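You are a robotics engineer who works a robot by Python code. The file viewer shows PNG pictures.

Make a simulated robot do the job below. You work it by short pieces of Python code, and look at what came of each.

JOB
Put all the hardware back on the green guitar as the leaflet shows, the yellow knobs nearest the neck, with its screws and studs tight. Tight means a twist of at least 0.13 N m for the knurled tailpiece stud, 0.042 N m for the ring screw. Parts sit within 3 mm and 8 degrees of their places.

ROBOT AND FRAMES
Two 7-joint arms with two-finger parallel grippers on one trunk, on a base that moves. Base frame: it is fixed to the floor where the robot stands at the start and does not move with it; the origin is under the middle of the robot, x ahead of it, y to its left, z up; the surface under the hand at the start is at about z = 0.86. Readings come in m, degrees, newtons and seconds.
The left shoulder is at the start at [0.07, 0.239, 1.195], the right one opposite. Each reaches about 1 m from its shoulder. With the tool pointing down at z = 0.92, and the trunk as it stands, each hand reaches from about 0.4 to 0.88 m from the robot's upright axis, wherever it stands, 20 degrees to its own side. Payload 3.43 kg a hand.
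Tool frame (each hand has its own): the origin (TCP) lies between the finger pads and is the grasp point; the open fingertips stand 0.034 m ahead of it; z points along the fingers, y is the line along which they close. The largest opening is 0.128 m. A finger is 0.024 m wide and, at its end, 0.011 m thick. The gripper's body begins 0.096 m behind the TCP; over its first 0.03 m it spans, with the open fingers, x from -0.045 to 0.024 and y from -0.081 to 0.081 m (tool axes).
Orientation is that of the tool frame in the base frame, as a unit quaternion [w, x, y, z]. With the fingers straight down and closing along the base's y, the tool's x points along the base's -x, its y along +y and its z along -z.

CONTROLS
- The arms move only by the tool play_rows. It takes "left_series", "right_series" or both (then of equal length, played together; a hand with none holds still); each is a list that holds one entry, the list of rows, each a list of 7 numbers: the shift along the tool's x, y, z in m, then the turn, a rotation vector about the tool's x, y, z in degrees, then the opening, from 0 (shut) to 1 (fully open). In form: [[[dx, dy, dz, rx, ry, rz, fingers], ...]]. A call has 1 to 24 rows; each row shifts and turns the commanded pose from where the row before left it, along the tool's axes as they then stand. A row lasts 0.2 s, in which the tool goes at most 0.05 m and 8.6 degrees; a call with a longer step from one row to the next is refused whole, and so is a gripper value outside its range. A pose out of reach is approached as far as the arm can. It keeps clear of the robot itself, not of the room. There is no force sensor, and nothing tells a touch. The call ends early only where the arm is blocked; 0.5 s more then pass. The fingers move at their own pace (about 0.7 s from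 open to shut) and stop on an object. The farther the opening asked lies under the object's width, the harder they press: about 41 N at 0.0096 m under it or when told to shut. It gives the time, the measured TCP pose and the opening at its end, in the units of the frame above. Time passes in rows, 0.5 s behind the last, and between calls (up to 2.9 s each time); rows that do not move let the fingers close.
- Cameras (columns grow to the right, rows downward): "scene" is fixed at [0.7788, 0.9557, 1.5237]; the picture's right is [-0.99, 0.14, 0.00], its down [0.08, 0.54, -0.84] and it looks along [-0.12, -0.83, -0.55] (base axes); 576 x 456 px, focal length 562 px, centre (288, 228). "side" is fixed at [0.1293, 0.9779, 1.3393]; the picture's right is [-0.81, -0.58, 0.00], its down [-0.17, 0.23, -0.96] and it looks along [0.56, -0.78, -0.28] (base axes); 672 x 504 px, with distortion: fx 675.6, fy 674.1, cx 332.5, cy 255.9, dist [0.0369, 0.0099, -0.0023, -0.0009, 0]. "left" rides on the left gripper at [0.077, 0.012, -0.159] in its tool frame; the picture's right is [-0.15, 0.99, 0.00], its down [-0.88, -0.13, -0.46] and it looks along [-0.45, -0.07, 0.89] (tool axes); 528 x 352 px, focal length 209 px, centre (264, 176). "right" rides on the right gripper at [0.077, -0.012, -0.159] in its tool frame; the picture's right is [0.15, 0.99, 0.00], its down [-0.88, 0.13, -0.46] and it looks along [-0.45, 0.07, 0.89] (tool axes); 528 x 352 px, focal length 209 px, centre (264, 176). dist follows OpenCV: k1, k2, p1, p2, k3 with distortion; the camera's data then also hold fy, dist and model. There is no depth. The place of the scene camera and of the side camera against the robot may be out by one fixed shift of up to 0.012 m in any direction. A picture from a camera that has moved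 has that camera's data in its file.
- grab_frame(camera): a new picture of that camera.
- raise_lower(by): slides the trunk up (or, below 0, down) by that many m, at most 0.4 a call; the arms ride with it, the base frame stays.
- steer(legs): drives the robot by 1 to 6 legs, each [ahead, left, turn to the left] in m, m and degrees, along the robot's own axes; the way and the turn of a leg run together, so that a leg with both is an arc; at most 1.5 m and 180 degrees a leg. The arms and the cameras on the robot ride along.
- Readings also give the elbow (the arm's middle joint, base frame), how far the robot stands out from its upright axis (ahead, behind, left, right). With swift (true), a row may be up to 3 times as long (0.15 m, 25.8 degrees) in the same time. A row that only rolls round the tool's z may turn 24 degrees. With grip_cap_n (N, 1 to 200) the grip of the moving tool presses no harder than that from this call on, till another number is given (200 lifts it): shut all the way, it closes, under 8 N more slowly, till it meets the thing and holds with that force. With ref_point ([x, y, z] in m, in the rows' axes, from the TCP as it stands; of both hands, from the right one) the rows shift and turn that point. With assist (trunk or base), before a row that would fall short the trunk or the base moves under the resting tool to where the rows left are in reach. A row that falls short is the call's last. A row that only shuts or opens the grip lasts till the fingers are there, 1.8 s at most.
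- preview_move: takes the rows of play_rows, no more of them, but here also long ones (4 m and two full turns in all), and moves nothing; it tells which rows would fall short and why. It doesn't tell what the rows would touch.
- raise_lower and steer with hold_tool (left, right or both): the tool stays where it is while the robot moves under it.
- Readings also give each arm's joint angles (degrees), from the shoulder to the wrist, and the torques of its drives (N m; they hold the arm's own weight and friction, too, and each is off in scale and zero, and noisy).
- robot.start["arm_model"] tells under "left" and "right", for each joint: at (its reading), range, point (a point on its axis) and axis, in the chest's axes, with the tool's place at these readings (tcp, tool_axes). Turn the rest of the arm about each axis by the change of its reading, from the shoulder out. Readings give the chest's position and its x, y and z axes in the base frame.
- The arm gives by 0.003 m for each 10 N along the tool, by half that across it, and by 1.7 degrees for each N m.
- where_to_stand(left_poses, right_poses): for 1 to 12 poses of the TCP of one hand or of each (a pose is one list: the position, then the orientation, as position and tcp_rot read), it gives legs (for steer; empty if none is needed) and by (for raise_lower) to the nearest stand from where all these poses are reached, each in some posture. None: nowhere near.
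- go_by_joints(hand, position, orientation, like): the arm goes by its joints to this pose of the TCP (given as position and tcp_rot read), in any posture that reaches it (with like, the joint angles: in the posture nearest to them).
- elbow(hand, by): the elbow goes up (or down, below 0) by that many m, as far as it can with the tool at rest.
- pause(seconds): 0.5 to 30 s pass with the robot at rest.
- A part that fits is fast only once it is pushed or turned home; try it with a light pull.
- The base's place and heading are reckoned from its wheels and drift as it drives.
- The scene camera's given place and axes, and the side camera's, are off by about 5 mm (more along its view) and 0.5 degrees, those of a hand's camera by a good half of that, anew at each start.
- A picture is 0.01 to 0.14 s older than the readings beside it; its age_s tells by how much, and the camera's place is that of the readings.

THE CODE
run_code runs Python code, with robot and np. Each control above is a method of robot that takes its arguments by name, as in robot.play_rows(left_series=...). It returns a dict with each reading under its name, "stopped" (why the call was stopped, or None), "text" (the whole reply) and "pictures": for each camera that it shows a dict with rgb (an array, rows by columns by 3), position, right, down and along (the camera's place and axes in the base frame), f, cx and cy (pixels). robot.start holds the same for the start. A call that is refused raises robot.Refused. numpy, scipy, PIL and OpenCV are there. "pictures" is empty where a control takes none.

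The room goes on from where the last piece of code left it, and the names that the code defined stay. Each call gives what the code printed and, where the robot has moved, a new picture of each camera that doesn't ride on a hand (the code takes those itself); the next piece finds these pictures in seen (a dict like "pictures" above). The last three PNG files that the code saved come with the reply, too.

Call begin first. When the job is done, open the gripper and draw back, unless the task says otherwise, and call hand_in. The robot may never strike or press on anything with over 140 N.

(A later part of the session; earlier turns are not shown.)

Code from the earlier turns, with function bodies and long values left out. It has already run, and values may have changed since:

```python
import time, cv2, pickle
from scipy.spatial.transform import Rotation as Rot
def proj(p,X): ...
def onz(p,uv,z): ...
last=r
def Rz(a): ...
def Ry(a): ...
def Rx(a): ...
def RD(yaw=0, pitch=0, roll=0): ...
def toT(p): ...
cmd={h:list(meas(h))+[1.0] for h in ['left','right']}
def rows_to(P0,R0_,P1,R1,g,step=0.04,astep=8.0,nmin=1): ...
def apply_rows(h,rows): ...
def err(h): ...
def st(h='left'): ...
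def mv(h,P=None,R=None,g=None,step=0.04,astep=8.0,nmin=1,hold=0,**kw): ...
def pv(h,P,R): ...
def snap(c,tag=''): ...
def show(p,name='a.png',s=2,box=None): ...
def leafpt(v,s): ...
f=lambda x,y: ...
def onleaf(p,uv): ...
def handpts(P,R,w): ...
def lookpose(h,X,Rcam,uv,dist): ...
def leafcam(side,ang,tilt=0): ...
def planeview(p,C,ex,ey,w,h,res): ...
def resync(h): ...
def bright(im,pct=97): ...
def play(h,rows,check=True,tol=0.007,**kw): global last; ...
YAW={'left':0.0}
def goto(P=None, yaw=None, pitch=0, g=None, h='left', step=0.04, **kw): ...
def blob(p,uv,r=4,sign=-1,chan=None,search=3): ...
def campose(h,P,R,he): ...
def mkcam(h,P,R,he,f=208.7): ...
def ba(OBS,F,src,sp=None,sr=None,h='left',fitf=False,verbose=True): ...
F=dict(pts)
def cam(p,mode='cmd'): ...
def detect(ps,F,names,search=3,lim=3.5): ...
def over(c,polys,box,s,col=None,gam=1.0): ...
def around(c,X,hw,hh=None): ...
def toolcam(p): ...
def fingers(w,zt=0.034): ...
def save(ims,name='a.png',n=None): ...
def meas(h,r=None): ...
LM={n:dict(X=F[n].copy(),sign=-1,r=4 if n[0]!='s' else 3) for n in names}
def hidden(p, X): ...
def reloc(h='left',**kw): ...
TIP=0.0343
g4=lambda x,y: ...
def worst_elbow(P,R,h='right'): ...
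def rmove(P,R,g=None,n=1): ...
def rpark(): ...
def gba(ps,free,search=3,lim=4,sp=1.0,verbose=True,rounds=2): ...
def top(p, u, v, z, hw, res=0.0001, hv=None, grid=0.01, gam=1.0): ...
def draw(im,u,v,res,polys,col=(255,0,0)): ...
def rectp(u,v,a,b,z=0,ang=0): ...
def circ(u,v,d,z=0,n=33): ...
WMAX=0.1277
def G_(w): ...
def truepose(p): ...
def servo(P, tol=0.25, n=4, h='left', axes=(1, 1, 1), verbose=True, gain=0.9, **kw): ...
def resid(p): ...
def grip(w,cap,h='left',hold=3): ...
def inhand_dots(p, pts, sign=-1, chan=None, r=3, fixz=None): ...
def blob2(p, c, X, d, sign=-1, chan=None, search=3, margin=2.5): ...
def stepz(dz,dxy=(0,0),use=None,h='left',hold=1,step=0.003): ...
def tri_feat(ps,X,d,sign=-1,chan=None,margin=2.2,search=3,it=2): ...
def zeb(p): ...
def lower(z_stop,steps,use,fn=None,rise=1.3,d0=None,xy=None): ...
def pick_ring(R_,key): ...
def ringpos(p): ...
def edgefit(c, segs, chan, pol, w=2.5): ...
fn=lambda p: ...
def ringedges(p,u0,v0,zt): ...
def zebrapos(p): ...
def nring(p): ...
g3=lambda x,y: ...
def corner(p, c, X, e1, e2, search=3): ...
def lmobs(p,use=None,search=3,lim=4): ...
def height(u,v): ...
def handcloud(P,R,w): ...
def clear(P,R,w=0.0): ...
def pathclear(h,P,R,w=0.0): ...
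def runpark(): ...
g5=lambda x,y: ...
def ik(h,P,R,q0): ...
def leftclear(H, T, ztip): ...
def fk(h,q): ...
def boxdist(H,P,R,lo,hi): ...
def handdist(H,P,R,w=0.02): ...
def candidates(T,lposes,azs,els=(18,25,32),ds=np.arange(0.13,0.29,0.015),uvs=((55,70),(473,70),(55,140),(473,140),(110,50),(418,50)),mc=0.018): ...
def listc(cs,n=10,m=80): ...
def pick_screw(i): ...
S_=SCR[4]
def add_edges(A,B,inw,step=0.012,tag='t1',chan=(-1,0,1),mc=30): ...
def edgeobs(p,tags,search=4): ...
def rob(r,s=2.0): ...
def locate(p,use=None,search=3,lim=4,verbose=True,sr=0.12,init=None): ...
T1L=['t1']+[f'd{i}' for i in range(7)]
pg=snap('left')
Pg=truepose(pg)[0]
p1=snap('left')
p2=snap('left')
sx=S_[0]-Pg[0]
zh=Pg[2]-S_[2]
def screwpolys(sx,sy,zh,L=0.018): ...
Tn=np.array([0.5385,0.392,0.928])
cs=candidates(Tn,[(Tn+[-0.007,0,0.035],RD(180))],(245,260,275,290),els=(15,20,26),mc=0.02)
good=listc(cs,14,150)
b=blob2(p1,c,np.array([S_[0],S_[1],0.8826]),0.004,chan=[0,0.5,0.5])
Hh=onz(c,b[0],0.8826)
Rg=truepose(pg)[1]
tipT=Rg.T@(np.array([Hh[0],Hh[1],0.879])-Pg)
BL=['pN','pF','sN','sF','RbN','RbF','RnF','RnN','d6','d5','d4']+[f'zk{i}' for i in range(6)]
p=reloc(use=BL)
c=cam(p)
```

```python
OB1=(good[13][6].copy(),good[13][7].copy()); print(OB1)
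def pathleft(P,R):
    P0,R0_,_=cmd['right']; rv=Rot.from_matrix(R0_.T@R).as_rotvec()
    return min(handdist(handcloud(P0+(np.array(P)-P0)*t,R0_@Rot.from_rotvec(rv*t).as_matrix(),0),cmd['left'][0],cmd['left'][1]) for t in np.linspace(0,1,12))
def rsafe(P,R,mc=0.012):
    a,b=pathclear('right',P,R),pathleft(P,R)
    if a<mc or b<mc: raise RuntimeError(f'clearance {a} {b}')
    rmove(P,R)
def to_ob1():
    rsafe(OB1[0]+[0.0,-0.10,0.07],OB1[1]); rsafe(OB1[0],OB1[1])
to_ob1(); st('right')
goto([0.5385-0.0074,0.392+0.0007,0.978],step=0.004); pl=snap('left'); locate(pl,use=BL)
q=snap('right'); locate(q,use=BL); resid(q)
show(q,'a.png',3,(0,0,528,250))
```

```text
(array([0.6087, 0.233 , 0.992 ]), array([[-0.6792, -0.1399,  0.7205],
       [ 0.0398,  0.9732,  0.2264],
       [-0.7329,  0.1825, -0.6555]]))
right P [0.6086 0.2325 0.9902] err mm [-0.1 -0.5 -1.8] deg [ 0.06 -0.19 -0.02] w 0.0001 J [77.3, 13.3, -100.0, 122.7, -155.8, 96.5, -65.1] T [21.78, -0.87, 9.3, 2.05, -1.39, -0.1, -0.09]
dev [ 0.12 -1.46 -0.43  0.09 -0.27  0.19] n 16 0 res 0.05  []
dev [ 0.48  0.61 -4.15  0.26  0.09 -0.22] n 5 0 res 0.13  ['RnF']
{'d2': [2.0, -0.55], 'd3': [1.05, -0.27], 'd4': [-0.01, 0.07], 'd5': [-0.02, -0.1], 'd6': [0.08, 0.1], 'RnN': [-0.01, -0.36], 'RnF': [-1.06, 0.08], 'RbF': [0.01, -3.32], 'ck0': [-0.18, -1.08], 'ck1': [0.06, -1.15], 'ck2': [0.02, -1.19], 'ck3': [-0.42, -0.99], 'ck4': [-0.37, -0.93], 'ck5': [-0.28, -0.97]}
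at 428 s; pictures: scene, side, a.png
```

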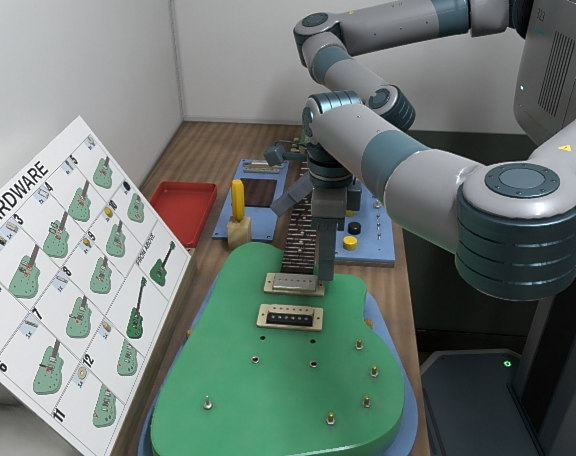

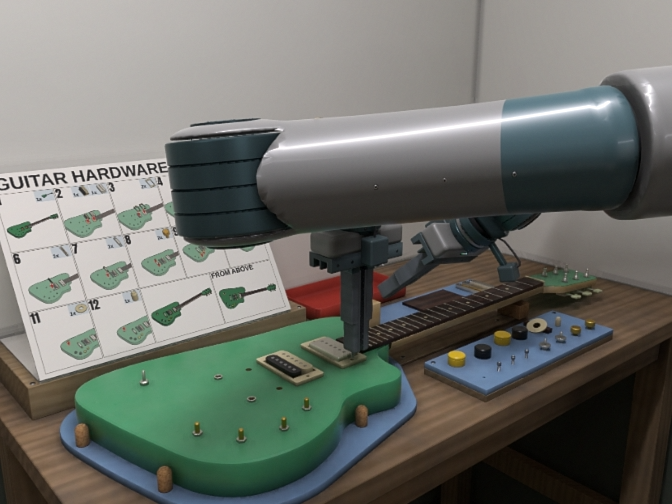

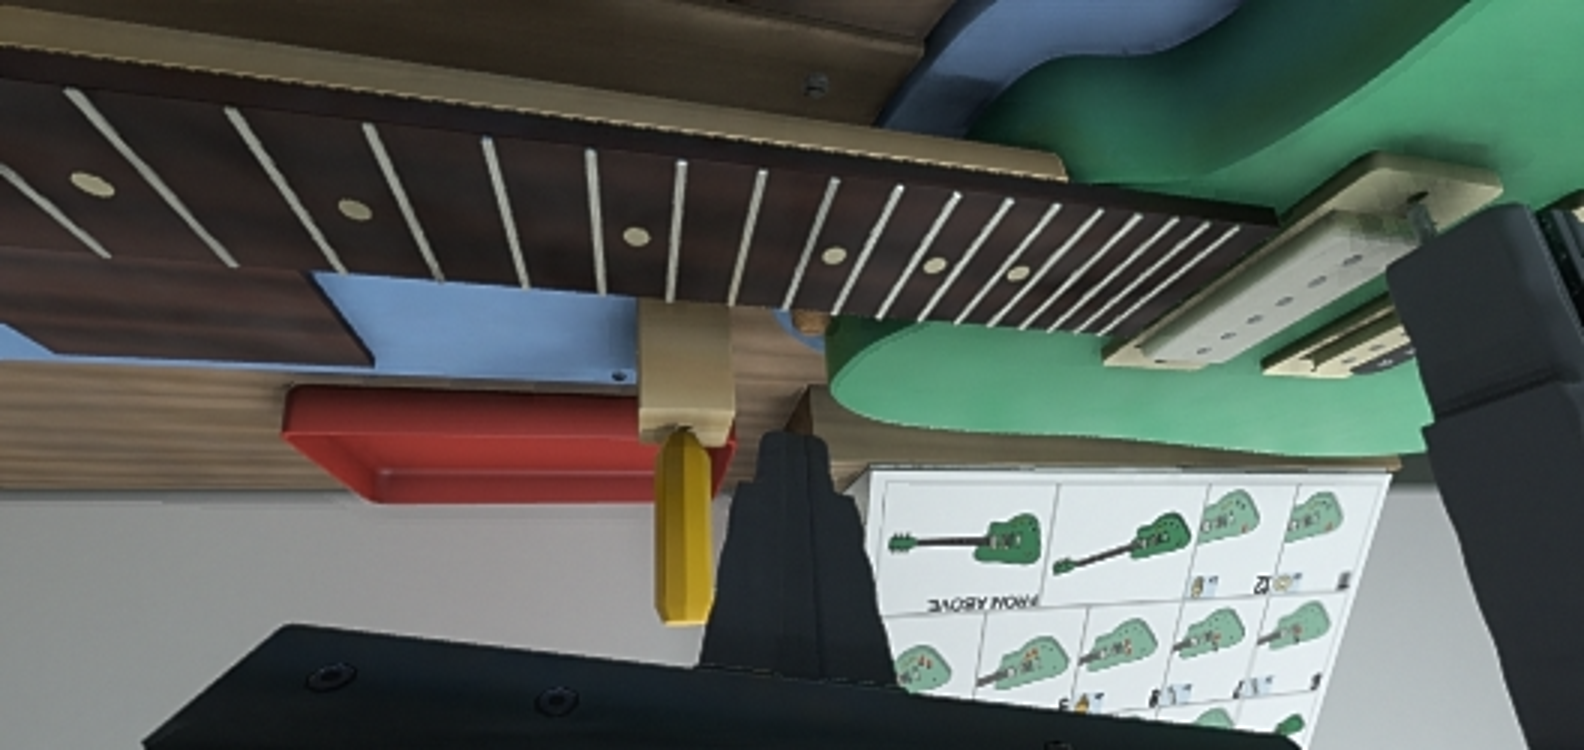

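```python
def vview(c,X,hw=0.012,hh=0.012,res=0.00004,polys=(),gam=0.7,ticks=True,cols=None,stretch=False):
    X=np.array(X,float); d=X-c['position']; D=np.linalg.norm(d); d/=D
    rt=np.cross(d,[0,0,1.]); rt/=np.linalg.norm(rt); dn=np.cross(d,rt)
    W,H=int(2*hw/res),int(2*hh/res)
    v=dict(position=c['position'],right=rt,down=dn,along=d,f=D/res,cx=W/2,cy=H/2)
    A,B=np.meshgrid((np.arange(W)+.5-W/2)*res,(np.arange(H)+.5-H/2)*res)
    uv=proj(c,X+A.reshape(-1,1)*rt+B.reshape(-1,1)*dn).astype(np.float32)-0.5
    im=cv2.remap(c['rgb'].astype(np.float32),uv[:,0].reshape(H,W),uv[:,1].reshape(H,W),cv2.INTER_CUBIC)
    if stretch: im=im*255/np.percentile(im,99.5)
    im=np.ascontiguousarray((np.clip(im/255.,0,1)**gam*255).astype(np.uint8))
    cl=cols or [(255,0,0),(0,255,255),(255,0,255),(255,255,0),(0,255,0),(255,128,0)]
    for i,pl in enumerate(polys):
        u=proj(v,np.array(pl))-0.5
        if len(u)==1: cv2.drawMarker(im,tuple(int(round(x)) for x in u[0]),cl[i%len(cl)],cv2.MARKER_CROSS,9,1)
        else: cv2.polylines(im,[np.round(u*16).astype(np.int32)],False,cl[i%len(cl)],1,cv2.LINE_AA,4)
    return im,v
def avg(h,n=4):
    p=snap(h); acc=p['rgb'].astype(np.float32)
    for i in range(n-1): acc+=robot.grab_frame(camera=h)['pictures'][h]['rgb']
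    p['rgb']=np.round(acc/n).astype(np.uint8); return p
RL=['d2','d3','d4','d5','d6','RnN','RnF']+[f'ck{i}' for i in range(6)]
q=avg('right'); locate(q,use=RL,search=4,lim=6,sr=0.2); resid(q)
Hn=LM['RnN']['X']; Pl,Rl=truepose(pl); print(Pl)
def tw(pts): return Pl+np.array(pts)@Rl.T
fo=[tw(f) for f in fingers(0.0054,TIP)]
im,v=vview(cam(q),Hn+[0,0,0.008],0.018,0.016,polys=[circ(Hn[0],Hn[1],0.004,Hn[2]),tw([[0.0074,0,0.030],[0.0074,0,0.050]])]+fo)
im2,v2=vview(cam(pl),Hn+[0,0,0.008],0.012,0.016,polys=[circ(Hn[0],Hn[1],0.004,Hn[2])])
save([im,im2])
```

```text
dev [-0.2   0.26 -3.06  0.29 -0.13 -0.41] n 12 0 res 0.38  ['d2', 'd4', 'd5', 'd6', 'RnN']
{'d2': [0.03, -0.5], 'd3': [0.04, 0.03], 'd4': [-0.31, 0.63], 'd5': [-0.03, 0.61], 'd6': [0.15, 0.88], 'RnN': [0.16, 0.66], 'RnF': [-1.16, 1.06], 'RbF': [-0.17, -2.33], 'ck0': [-0.05, -0.08], 'ck1': [0.14, -0.15], 'ck2': [0.09, -0.2], 'ck3': [-0.38, -0.01], 'ck4': [-0.38, 0.06], 'ck5': [-0.31, 0.01]}
[0.5312 0.3912 0.9776]
at 428 s; pictures: a.png
```

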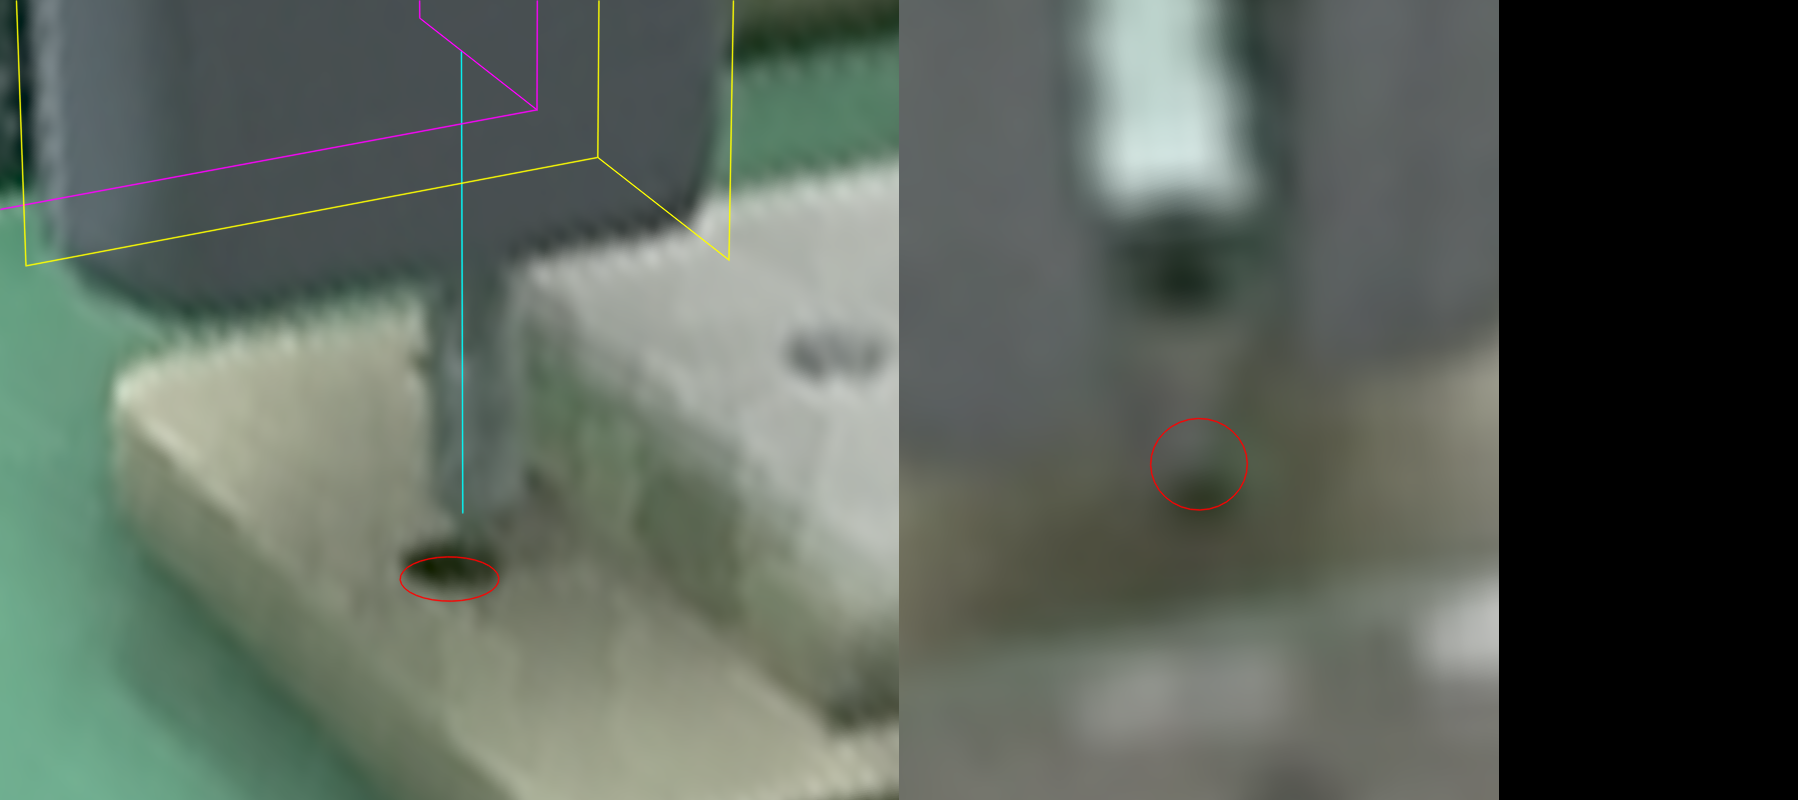

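```python
MS=np.array([0.505,0.385,0.940])   # measuring spot for the tip
def show_tip(yaws,tipT,MS=MS,hw=0.008,hh=0.012):
    out=[]
    for yaw in yaws:
        P=MS-RD(yaw)@tipT
        d=handdist(handcloud(*cmd['right'][:2],0),P,RD(yaw))
        if d<0.012: print('skip',yaw,d); continue
        goto(P,yaw); mv('left',hold=1); pl=snap('left'); locate(pl,use=BL+['t1']); q2=avg('right',3); q2['dev']=q['dev']
        out.append((yaw,pl,q2))
    return out
goto(cmd['left'][0]+[0,0,0.015])
tipT=np.array([0.0074,0.0007,0.0495])
M=show_tip([180,270,110],tipT)
ims=[]
for yaw,pl,q2 in M:
    Pl,Rl=truepose(pl); X=Pl+Rl@tipT
    ims.append(vview(cam(q2),X+[0,0,0.006],0.009,0.012,polys=[[X+[0,0,0.016],X]])[0])
save(ims)
```

```text
dev [-0.08 -1.28 -0.44  0.1  -0.12  0.2 ] n 17 12 res 0.05 0.18 []
dev [ 0.45 -0.86 -0.24 -0.04 -0.09  0.11] n 10 0 res 0.07  []
skip 110 0.009533770175980685
at 433 s; pictures: scene, side, a.png
```

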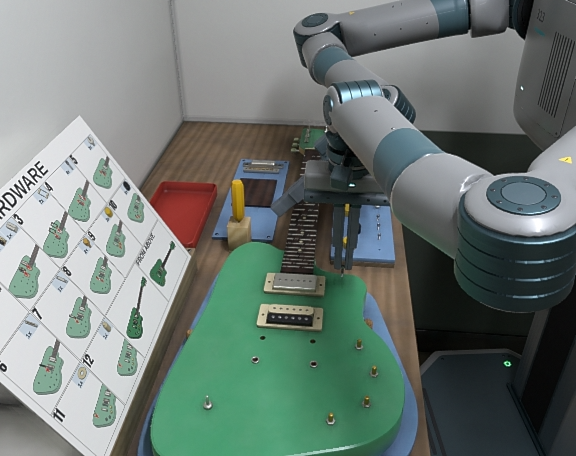

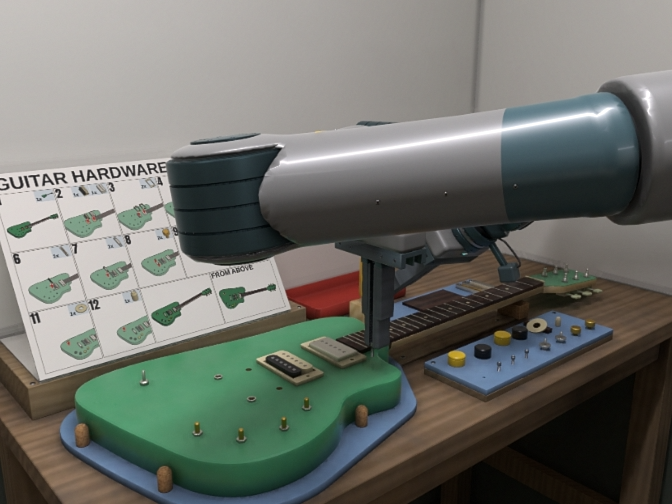

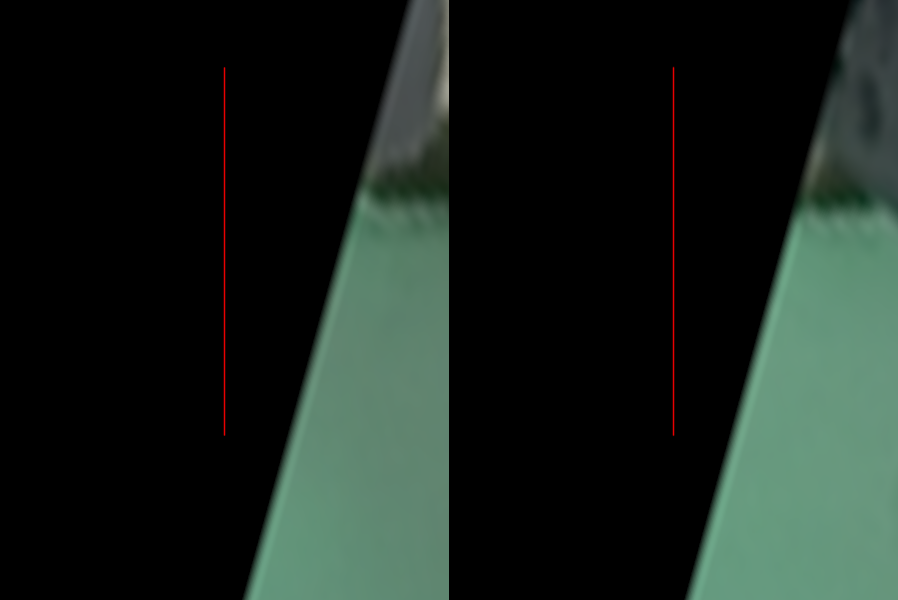

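```python
def hands_ok(P,yaw):
    H=handcloud(*cmd['right'][:2],0); P0=cmd['left'][0]; y0=YAW['left']
    return min(handdist(H,P0+(np.array(P)-P0)*t,RD(y0+(yaw-y0)*t),w=max(cmd['left'][2]*WMAX,0.02)) for t in np.linspace(0,1,20))
def show_tip(yaws,tipT,MS):
    out=[]
    for yaw in yaws:
        P=MS-RD(yaw)@tipT; d=hands_ok(P,yaw)
        if d<0.012: print('skip',yaw,d); continue
        goto(P,yaw); mv('left',hold=1); pl=snap('left'); locate(pl,use=BL); q2=avg('right',3); q2['dev']=q['dev']
        out.append((yaw,pl,q2))
    return out
MS=np.array([0.580,0.385,0.950]); print(proj(cam(q),MS))
M=show_tip([270,180,110],tipT,MS)
ims=[]
for yaw,pl,q2 in M:
    Pl,Rl=truepose(pl); X=Pl+Rl@tipT
    ims.append(vview(cam(q2),X+[0,0,0.006],0.009,0.012,polys=[[X+[0,0,0.016],X]])[0])
save(ims)
```

```text
[[423.8257 120.3085]]
dev [ 0.31 -1.63 -0.42 -0.1  -0.11  0.11] n 10 0 res 0.05  []
skip 180 0.004614051522089926
skip 110 0.007392275312221419
at 435 s; pictures: scene, side, a.png
```

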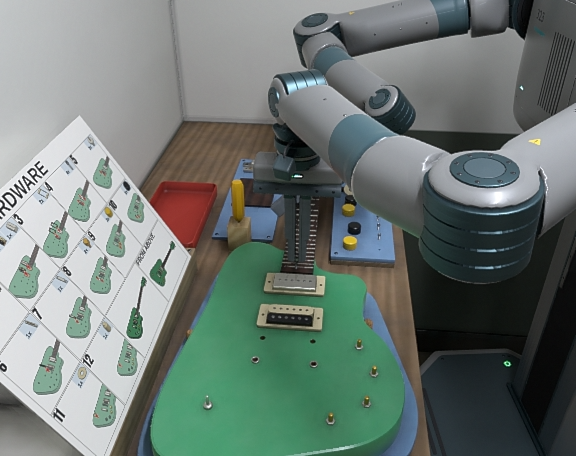

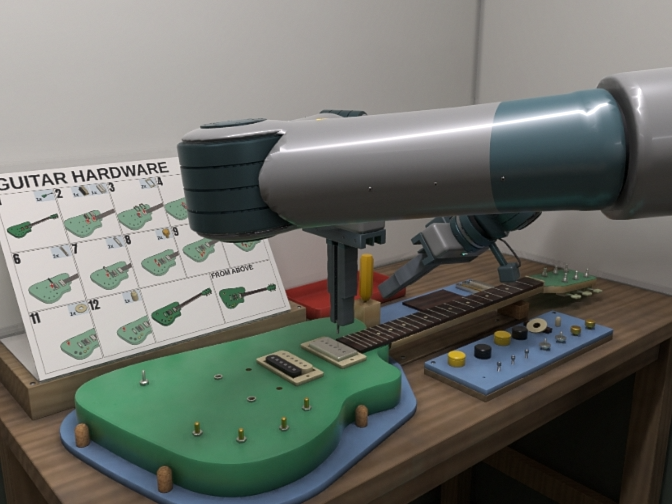

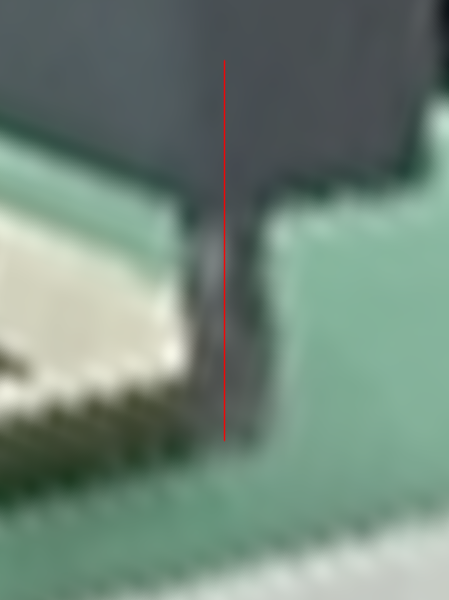

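```python
tipT=np.array([0.0077,0.0010,0.0495]); axT=np.array([0.02,0.055,1.0])
def upright(yaw,axT):
    a=axT/np.linalg.norm(axT); return RD(yaw)@Rot.align_vectors([[0,0,1.]],[a])[0].as_matrix()
def tiptrue(p,tipT):
    P,R=truepose(p); return P+R@tipT
def servo_tip(X,tipT,tol=0.2,n=8,use=None,axes=(1,1,0),gain=0.6,verbose=True):
    for i in range(n):
        p=snap('left'); locate(p,use=use,verbose=False); e=(np.array(X)-tiptrue(p,tipT))*np.array(axes)
        if verbose: print((e*1000).round(2),end=' ')
        if np.abs(e).max()*1000<tol or i==n-1: print(); return p
        mv('left',cmd['left'][0]+gain*e,hold=1)
goto([0.545,0.43,1.0],270); goto([0.531,0.43,1.0],180)
Ru=upright(180,axT); Hn=LM['RnN']['X'].copy(); print(Hn,F['nN'])
mv('left',Hn+[0,0,0.012]-Ru@tipT,Ru,step=0.015); p=reloc(use=BL)
mv('left',Hn+[0,0,0.005]-Ru@tipT,step=0.004); mv('left',Hn+[0,0,0.002]-Ru@tipT,step=0.002)
pl=servo_tip(Hn,tipT,use=BL); print(tiptrue(pl,tipT))
def watch(X,hw=0.012,hh=0.012,polys=None,n=3,**kw):
    q2=avg('right',n); q2['dev']=q['dev']
    return vview(cam(q2),X,hw,hh,polys=polys or [],**kw)[0]
save([watch(Hn+[0,0,0.006],polys=[[Hn+[0,0,0.018],Hn]])])
```

```text
[0.5387 0.3922 0.9243] [0.5384 0.3919 0.9183]
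dev [ 0.63 -0.72 -0.43  0.11 -0.21  0.17] n 15 0 res 0.08  []
[ 0.42  0.44 -0.  ] [ 0.25  0.3  -0.  ] [-0.59  0.12 -0.  ] [ 0.23 -0.74 -0.  ] [-0.   -0.51 -0.  ] [-0.1   0.51 -0.  ] [-0.11  0.24 -0.  ] [-0.05  0.23 -0.  ] 
[0.5387 0.392  0.9264]
at 446 s; pictures: scene, side, a.png
```

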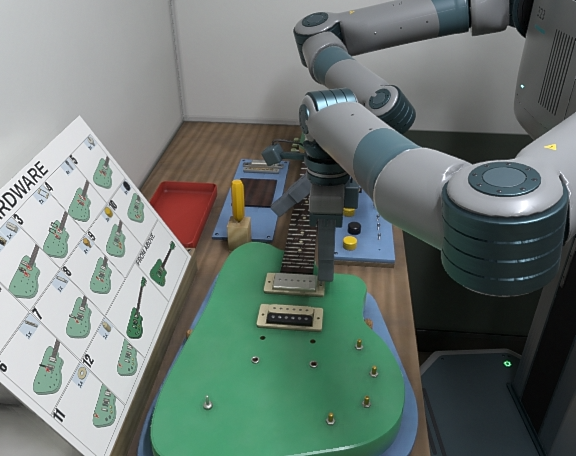

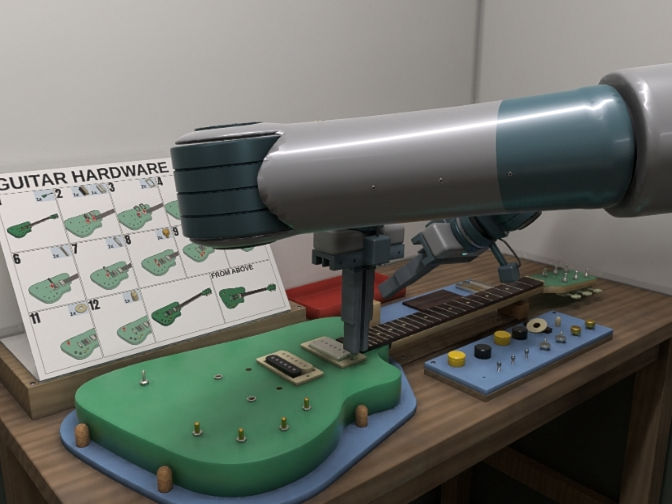

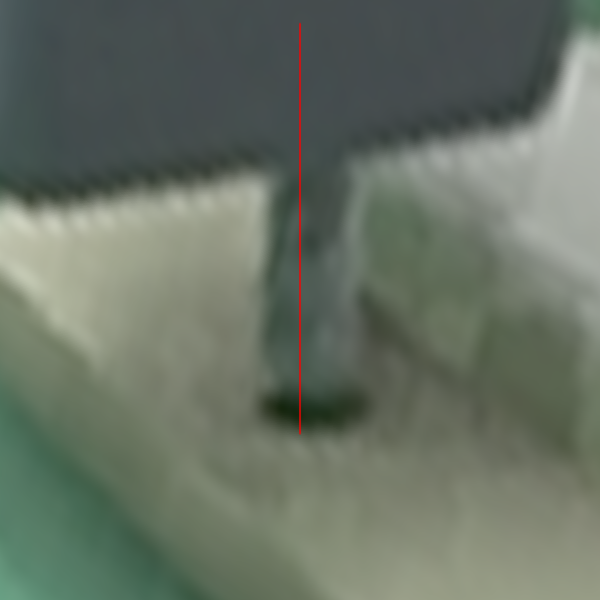

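```python
def stept(dz,tipT,use,dxy=(0,0),hold=1):
    mv('left',cmd['left'][0]+np.array([dxy[0],dxy[1],dz])*1e-3,hold=hold,step=0.003); p=snap('left'); locate(p,use=use,verbose=False)
    t=tiptrue(p,tipT); tc=cmd['left'][0]+cmd['left'][1]@tipT
    print('tip',t,'lag',((t-tc)*1000).round(2),'w',last['left_gripper_width']); p['lag']=(t-tc)*1000; p['tip']=t; return p
ims=[]
for dz in[-1.5,-1.5,-1.5,-1.5,-1.5,-1.5,-1,-1,-1]:
    p=stept(dz,tipT,BL)
    if p['lag'][2]>1.3: break
save([watch(Hn+[0,0,0.006],polys=[[Hn+[0,0,0.018],Hn]])])
```

```text
tip [0.5388 0.3921 0.9254] lag [ 0.05 -0.4   0.59] w 0.0054
tip [0.538  0.3919 0.9231] lag [-0.72 -0.59 -0.19] w 0.0054
tip [0.5382 0.3918 0.9222] lag [-0.52 -0.64  0.4 ] w 0.0054
tip [0.5382 0.3918 0.921 ] lag [-0.5  -0.66  0.72] w 0.0054
tip [0.5383 0.3918 0.9187] lag [-0.49 -0.7  -0.13] w 0.0054
tip [0.5383 0.3918 0.9175] lag [-0.48 -0.71  0.26] w 0.0054
tip [0.5383 0.3917 0.9164] lag [-0.43 -0.74  0.07] w 0.0054
tip [0.5383 0.3917 0.9153] lag [-0.43 -0.74 -0.03] w 0.0054
tip [0.5383 0.3917 0.9141] lag [-0.4  -0.77 -0.17] w 0.0054
at 450 s; pictures: scene, side, a.png
```

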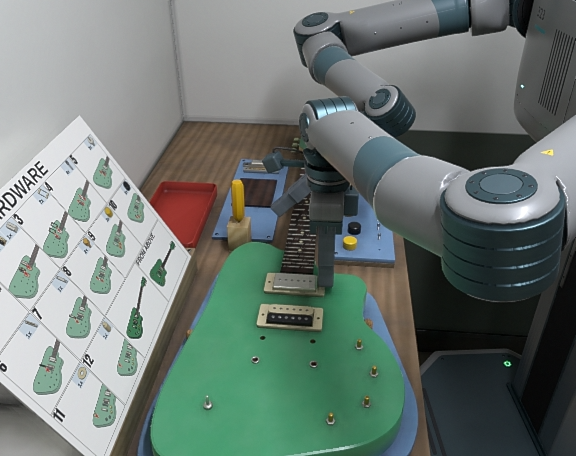

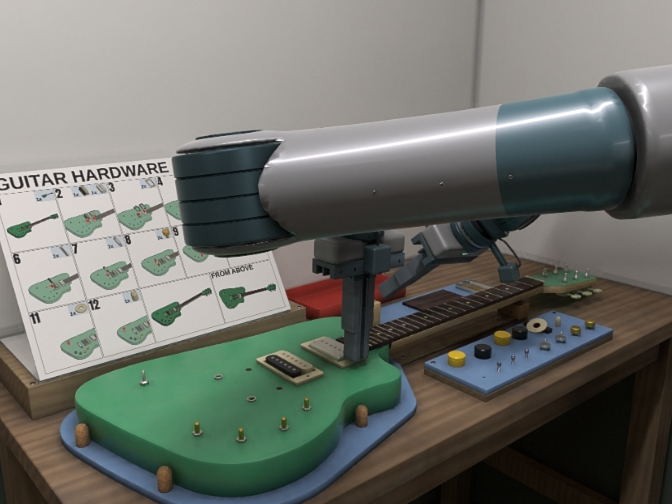

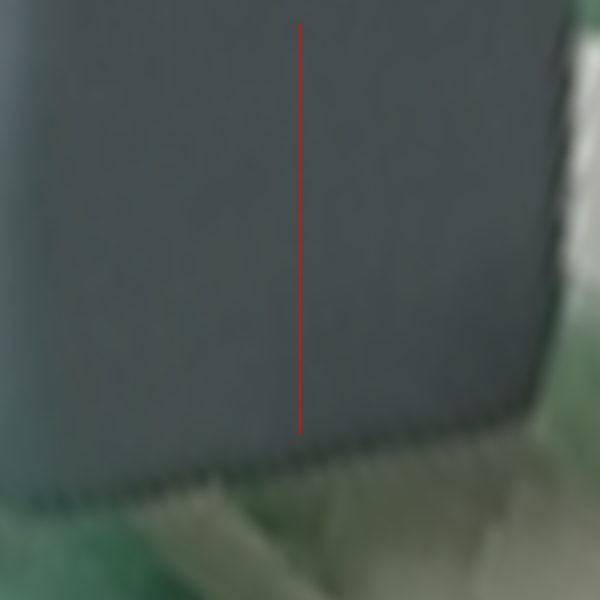

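```python
for dz in[-1,-1,-1,-1,-1]:
    p=stept(dz,tipT,BL)
    if p['lag'][2]>1.3 or p['tip'][2]<0.9108: break
```

```text
tip [0.5384 0.3917 0.9129] lag [-0.34 -0.78 -0.36] w 0.0054
tip [0.5384 0.3917 0.9128] lag [-0.3  -0.81  0.47] w 0.0054
tip [0.5384 0.3917 0.9118] lag [-0.32 -0.74  0.48] w 0.0054
tip [0.5384 0.3918 0.9103] lag [-0.31 -0.69 -0.02] w 0.0054
at 452 s; pictures: scene, side
```

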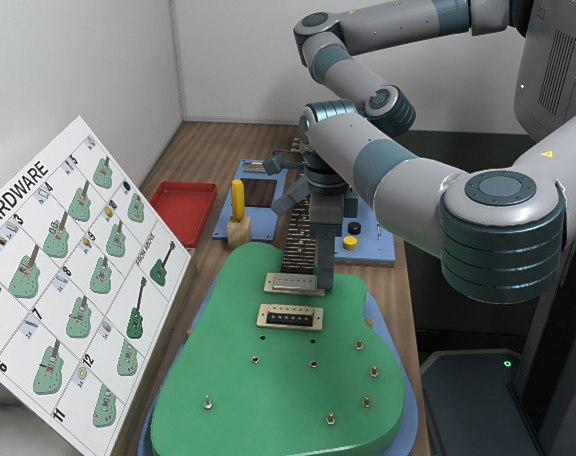

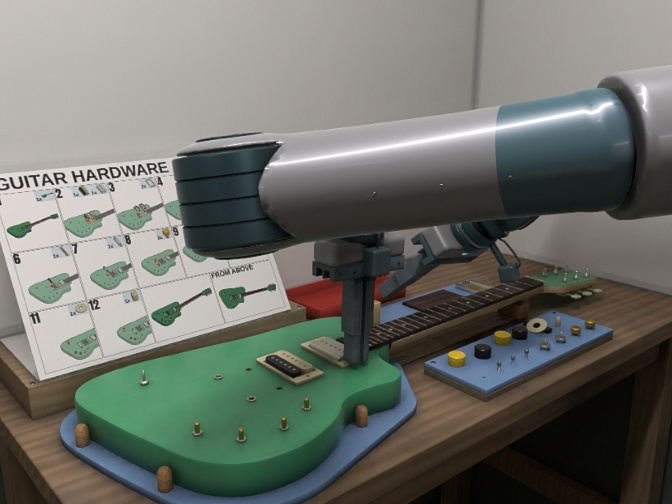

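```python
grip(0.014,30); mv('left',cmd['left'][0]+[0,0,0.01],step=0.004); mv('left',cmd['left'][0]+[0,0.02,0.03],RD(180),step=0.015)
q=avg('right'); locate(q,use=['d2','d3','d4','d5','d6'],search=4,lim=6,sr=0.2)
save([vview(cam(q),Hn+[0,0,0.004],0.012,0.009,0.00003,polys=[circ(Hn[0],Hn[1],0.006,Hn[2]+0.004)])[0],vview(cam(q),Hn+[0,0,0.004],0.012,0.009,0.00003)[0]])
```

```text
width 0.0144
dev [-0.53  0.68 -3.55 -0.04  0.03 -0.39] n 5 0 res 0.11  []
at 455 s; pictures: scene, side, a.png
```

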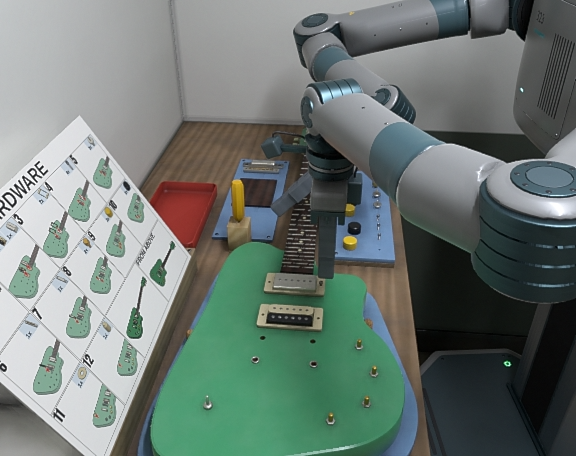

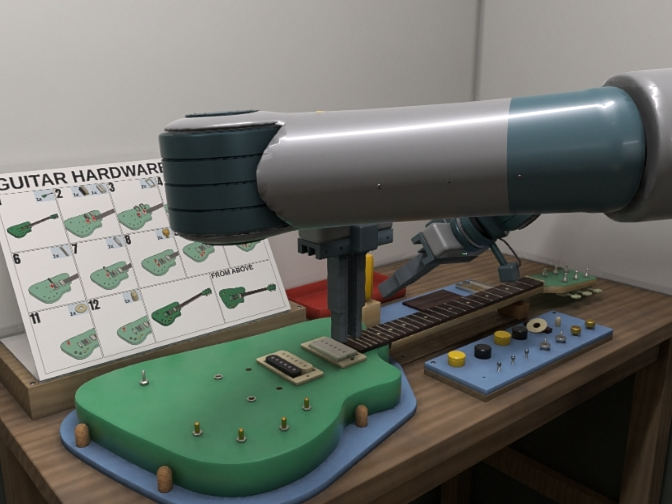

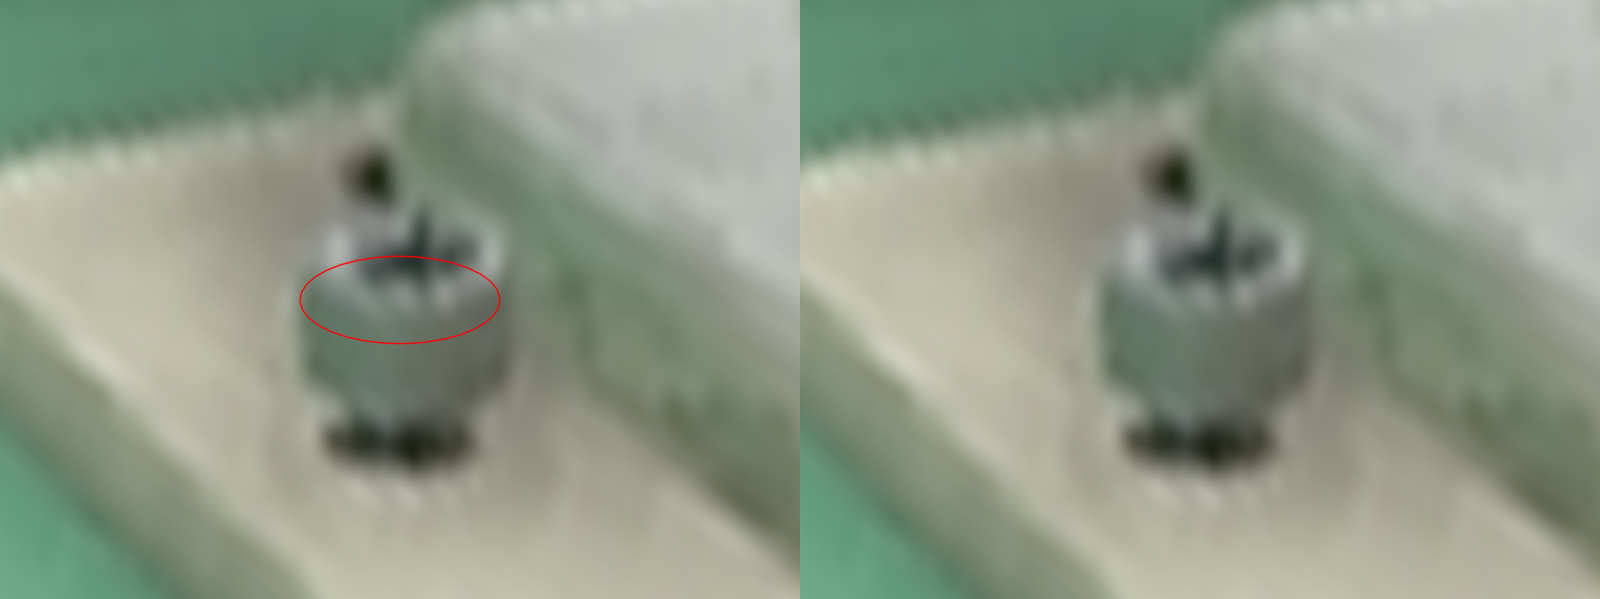

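```python
LM.pop('RnN'); 
for n in ['sc1','sc2','sc3','sc4']: LM.pop(n)
HOLE={'nN':Hn.copy(),'nF':LM['RnF']['X'].copy(),'bN':LM['RbN']['X'].copy(),'bF':LM['RbF']['X'].copy()}; print(HOLE)
RPARK=(np.array([0.66,0.0,1.10]),RD(0))
def r_away():
    rsafe(cmd['right'][0]+[0.0,-0.10,0.07],cmd['right'][1]); rsafe(*RPARK)
SCR={i:np.array([0.4334,0.1189+0.035*(i-1),0.8955]) for i in (1,2,3,4)}
def pick_screw(i):
    S_=SCR[i]; tgt=np.array([S_[0]-0.007,S_[1]-0.0003,S_[2]-0.0045+TIP])
    c=cmd['left'][0]; goto([c[0],c[1],max(c[2],1.0)]); goto([0.50,0.33,1.0],180); goto([tgt[0],tgt[1],1.0],180,g=G_(0.016))
    goto(tgt+[0,0,0.02],step=0.02); p=reloc(use=T1L)
    goto(tgt+[0,0,0.007],step=0.005); p=servo(tgt+[0,0,0.007],n=2,tol=0.5,use=T1L,gain=0.7,verbose=False)
    mv('left',cmd['left'][0]+[0,0,tgt[2]-truepose(p)[0][2]],step=0.003,hold=1)
    for k in range(10):
        p0=snap('left'); locate(p0,use=T1L,verbose=False); e=(tgt-truepose(p0)[0])*1000
        if abs(e[1])<0.2 and abs(e[0])<0.6 and abs(e[2])<0.55: break
        mv('left',cmd['left'][0]+0.5e-3*e,hold=1)
    print('e',e.round(2),k)
    grip(0,30); pg=snap('left'); locate(pg,use=T1L); Pg,Rg=truepose(pg)
    mv('left',cmd['left'][0]+[0,0,0.015],step=0.003); mv('left',cmd['left'][0]+[0,0,0.06],step=0.02); p1=snap('left'); locate(p1,use=T1L); c=cam(p1)
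    b=blob2(p1,c,np.array([S_[0],S_[1],0.8826]),0.004,chan=[0,0.5,0.5]); Hh=onz(c,b[0],0.8826); print('hole',Hh,round(b[1]),'w',p1['w'])
    tipT=Rg.T@(np.array([Hh[0],Hh[1],S_[2]-0.020])-Pg); print('tipT',tipT*1000)
    goto([0.50,0.33,1.0]); return tipT
MS=np.array([0.615,0.415,0.950])
DOTS=['d2','d3','d4','d5','d6']
def shank(c,X,zs,wid=0.0035):
    # lateral offsets (mm, to the picture's right) of a dark upright bar at heights zs above X
    out=[]
    for z in zs:
        im,v=vview(c,X+[0,0,z],0.005,0.001,0.00005,gam=1.0); g=im.astype(float)[...,1].mean(0); d=np.gradient(cv2.GaussianBlur(g[None],(0,0),3)[0]); x=(np.arange(len(g))+.5-len(g)/2)*0.05
        L=np.clip(-d,0,None)*(x<0); R=np.clip(d,0,None)*(x>0); L=np.clip(L-0.5*L.max(),0,None); R=np.clip(R-0.5*R.max(),0,None)
        a,b=(L*x).sum()/L.sum(),(R*x).sum()/R.sum(); out.append(((a+b)/2,b-a))
    return np.array(out),v['right']
def measure_screw(tipT,yaws=(180,270)):
    global q
    goto(MS-RD(180)@tipT,180); to_ob1(); A=[];B=[];Bt=[]; ims=[]
    for yaw in yaws:
        P=MS-RD(yaw)@tipT; assert hands_ok(P,yaw)>0.012
        goto(P,yaw); mv('left',hold=1); pl=snap('left'); locate(pl,use=BL); q=avg('right',3); locate(q,use=DOTS,search=4,lim=6,sr=0.2,init=[-0.5,0.5,-3.5,0,0,-0.3])
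        Pl,Rl=truepose(pl); X=Pl+Rl@tipT; zs=np.array([0.0015,0.003,0.0045,0.006,0.0075]); o,rt=shank(cam(q),X,zs); print(yaw,o.round(2).tolist())
        k=np.polyfit(zs*1000,o[:,0],1); A.append((Rl.T@rt)[:2]); B.append(k[1]); Bt.append(-k[0])
        ims.append(vview(cam(q),X+[0,0,0.006],0.007,0.010,0.00005,polys=[[X+[0,0,0.016],X]])[0])
    dxy=np.linalg.lstsq(np.array(A),np.array(B),rcond=None)[0]; tl=np.linalg.lstsq(np.array(A),np.array(Bt),rcond=None)[0]
    print('tip corr',dxy.round(2),'slope',tl.round(3)); save(ims)
    return tipT+np.r_[dxy*1e-3,0],tl
r_away()
tip0=pick_screw(3)
tipT,tl=measure_screw(tip0); print(tipT*1000)
```

```text
{'nN': array([0.5387, 0.3922, 0.9243]), 'nF': array([0.6235, 0.3923, 0.9244]), 'bN': array([0.5388, 0.4721, 0.9245]), 'bF': array([0.6235, 0.4719, 0.9245])}
dev [-1.21 -0.28  0.16 -0.03 -0.    0.19] n 0 47 res  0.06 []
e [ 0.27 -0.08  0.34] 3
width 0.0055
dev [-0.46 -0.15  0.04 -0.01 -0.15  0.15] n 0 45 res  0.06 []
dev [-0.61 -0.21 -0.24 -0.05 -0.2   0.17] n 0 79 res  0.09 []
hole [0.4334 0.1889 0.8826] -97 w 0.0055
tipT [ 7.1689 -0.2444 49.4491]
dev [ 0.81 -1.06 -0.6   0.04 -0.2   0.14] n 13 0 res 0.04  []
dev [ 0.59  0.34 -4.08  0.14  0.05 -0.36] n 5 0 res 0.13  []
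180 [[0.27, 3.42], [0.14, 3.4], [0.21, 3.63], [0.35, 3.38], [0.33, 3.05]]
dev [ 0.55 -1.18  0.02 -0.11 -0.04 -0.04] n 10 0 res 0.04  []
dev [ 0.57  0.34 -4.07  0.16  0.06 -0.34] n 5 0 res 0.11  ['d4']
270 [[-0.37, 3.66], [-0.53, 3.76], [-0.61, 3.59], [-0.5, 3.44], [-0.61, 3.34]]
tip corr [ 0.37 -0.21] slope [-0.035  0.01 ]
[ 7.5364 -0.456  49.4491]
at 484 s; pictures: scene, side, a.png
```

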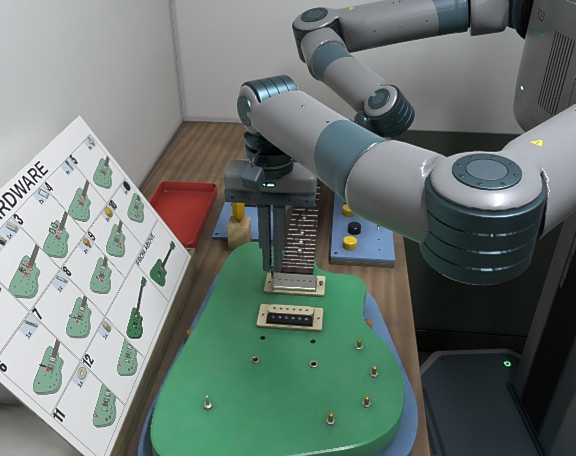

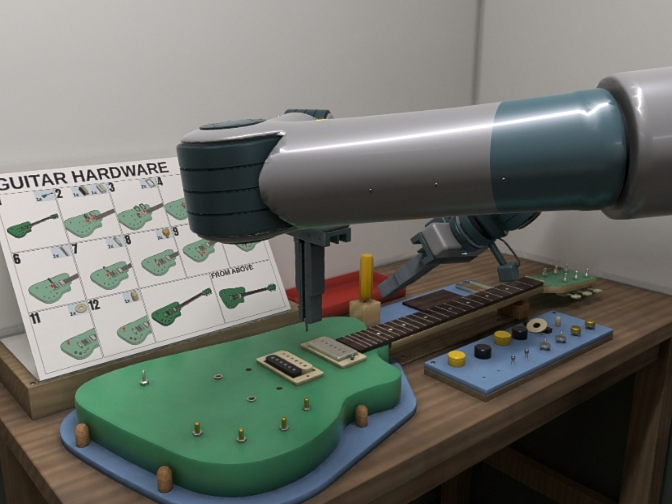

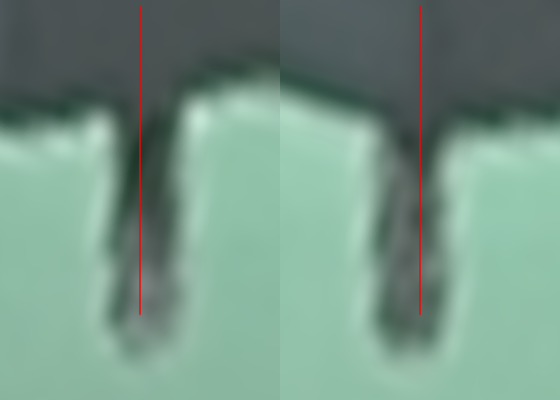

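```python
def insert_screw(key,yaw,tipT,axT=np.array([0,0,1.])):
    H=HOLE[key]; Ru=upright(yaw,axT); use=[n for n in BL if n!='R'+key]
    c=cmd['left'][0]; goto([c[0],c[1],max(c[2],1.0)]); P=H+[0,0,0.025]-RD(yaw)@tipT; goto(P,yaw)
    mv('left',H+[0,0,0.012]-Ru@tipT,Ru,step=0.01); p=reloc(use=use)
    mv('left',H+[0,0,0.006]-Ru@tipT,step=0.004); mv('left',H+[0,0,0.003]-Ru@tipT,step=0.002)
    for off in [(0,0),(0,0),(0.4,0),(-0.4,0),(0,0.4),(0,-0.4)]:
        pl=servo_tip(H+np.r_[off,0]*1e-3,tipT,use=use,tol=0.22,n=8); ok=True
        while True:
            p=stept(-1.5,tipT,use)
            if p['lag'][2]>1.4: ok=p['tip'][2]<0.9125; break
            if p['tip'][2]<0.9120: break
        if ok or p['tip'][2]<0.9215: break
        mv('left',cmd['left'][0]+[0,0,H[2]+0.003-(cmd['left'][0]+Ru@tipT)[2]],step=0.003)
    return ok,p
def release_up(w=0.014,cap=30,dz=0.04):
    grip(w,cap); mv('left',cmd['left'][0]+[0,0,0.01],step=0.004); mv('left',cmd['left'][0]+[0,0,dz-0.01],RD(YAW['left']),step=0.015)
r_away()
tipT=np.array([0.00745,-0.0004,0.0497])
ok,p=insert_screw('nF',0,tipT); print(ok)
```

```text
dev [ 0.34 -0.89  0.74  0.03  0.06  0.27] n 15 0 res 0.07  []
[ 0.52  0.51 -0.  ] [ 0.43  0.63 -0.  ] [-0.57 -0.41 -0.  ] [-0.52 -0.5  -0.  ] [ 0.27  0.5  -0.  ] [ 0.03  0.27 -0.  ] [ 0.04 -0.64 -0.  ] [-0.16 -0.1  -0.  ] 
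tip [0.6238 0.3924 0.9258] lag [ 0.2  -0.14 -0.05] w 0.0055
tip [0.624  0.3925 0.924 ] lag [ 0.37 -0.06 -0.42] w 0.0055
tip [0.6241 0.3925 0.9229] lag [ 0.46 -0.03  0.04] w 0.0055
tip [0.6235 0.3925 0.9212] lag [-0.14 -0.03 -0.2 ] w 0.0055
tip [0.6237 0.3926 0.9201] lag [0.06 0.06 0.21] w 0.0055
tip [0.6239 0.3926 0.9182] lag [ 0.31  0.1  -0.14] w 0.0055
tip [0.6233 0.3925 0.917 ] lag [-0.32  0.03  0.15] w 0.0055
tip [0.6232 0.3924 0.9148] lag [-0.38 -0.08 -0.61] w 0.0055
tip [0.6234 0.3926 0.9141] lag [-0.17  0.07  0.2 ] w 0.0055
tip [0.6236 0.3925 0.9121] lag [-0.01 -0.   -0.26] w 0.0055
tip [0.6237 0.3921 0.9111] lag [ 0.04 -0.43  0.19] w 0.0055
True
at 510 s; pictures: scene, side
```

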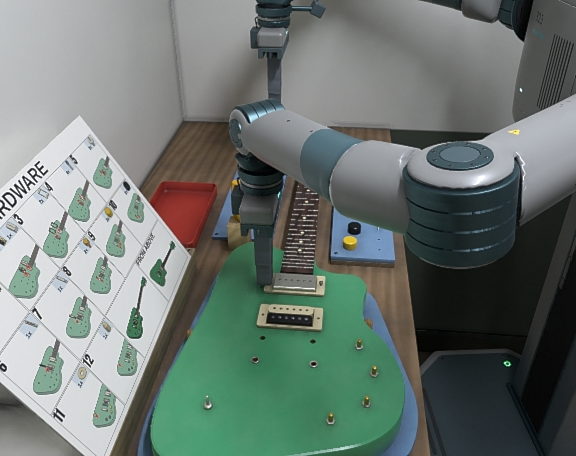

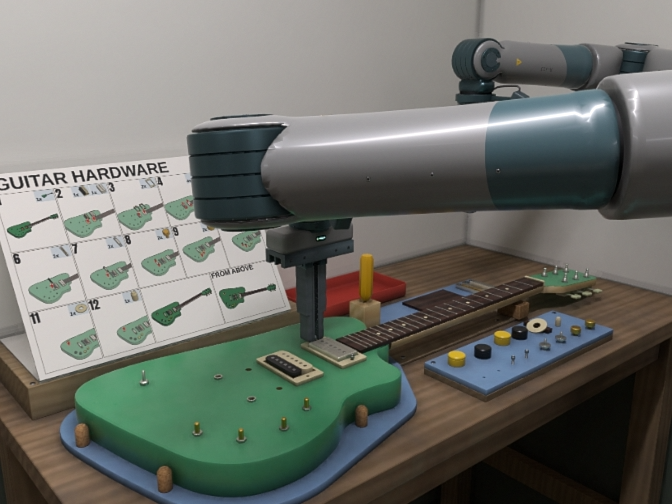

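```python
pa=p
release_up(); LM.pop('RnF'); mv('left',cmd['left'][0]+[0.03,0,0]); pb=snap('left'); locate(pb,use=BL)
save([vview(cam(x),HOLE['nF']+[0,0,0.004],0.015,0.015,0.00008,polys=[circ(*HOLE['nF'][:2],0.006,0.930)])[0] for x in(pa,pb)],'b.png')
tip0=pick_screw(2)
tipT,tl=measure_screw(tip0); print(tipT*1000)
```

```text
width 0.0143
dev [-0.75 -0.81 -0.34  0.01  0.16  0.28] n 12 0 res 0.06  []
dev [-0.49 -0.08  1.34 -0.06 -0.04 -0.03] n 0 66 res  0.07 []
e [ 0.07 -0.12  0.32] 0
width 0.0055
dev [-0.12  0.3  -0.03  0.17 -0.29 -0.03] n 0 55 res  0.07 []
dev [-0.27 -0.49  0.2   0.08 -0.29 -0.09] n 0 81 res  0.11 []
hole [0.4334 0.1538 0.8826] -100 w 0.0055
tipT [ 6.8399  0.2015 49.3491]
dev [-0.07 -1.46 -1.32  0.08 -0.25 -0.1 ] n 12 0 res 0.05  []
dev [ 0.6   0.09 -3.67 -0.05  0.03 -0.43] n 5 0 res 0.09  []
180 [[0.61, 3.63], [0.57, 3.64], [0.57, 3.39], [0.5, 3.35], [0.58, 3.5]]
dev [ 0.91 -0.71 -1.45 -0.06  0.04 -0.02] n 10 0 res 0.03  []
dev [ 0.51  0.04 -3.67 -0.02  0.03 -0.39] n 5 0 res 0.12  []
270 [[-0.62, 3.13], [-0.61, 3.48], [-0.62, 3.29], [-0.77, 3.43], [-0.69, 3.51]]
tip corr [ 0.82 -0.09] slope [-0.006  0.021]
[ 7.6623  0.1137 49.3491]
at 541 s; pictures: scene, side, b.png, a.png
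```

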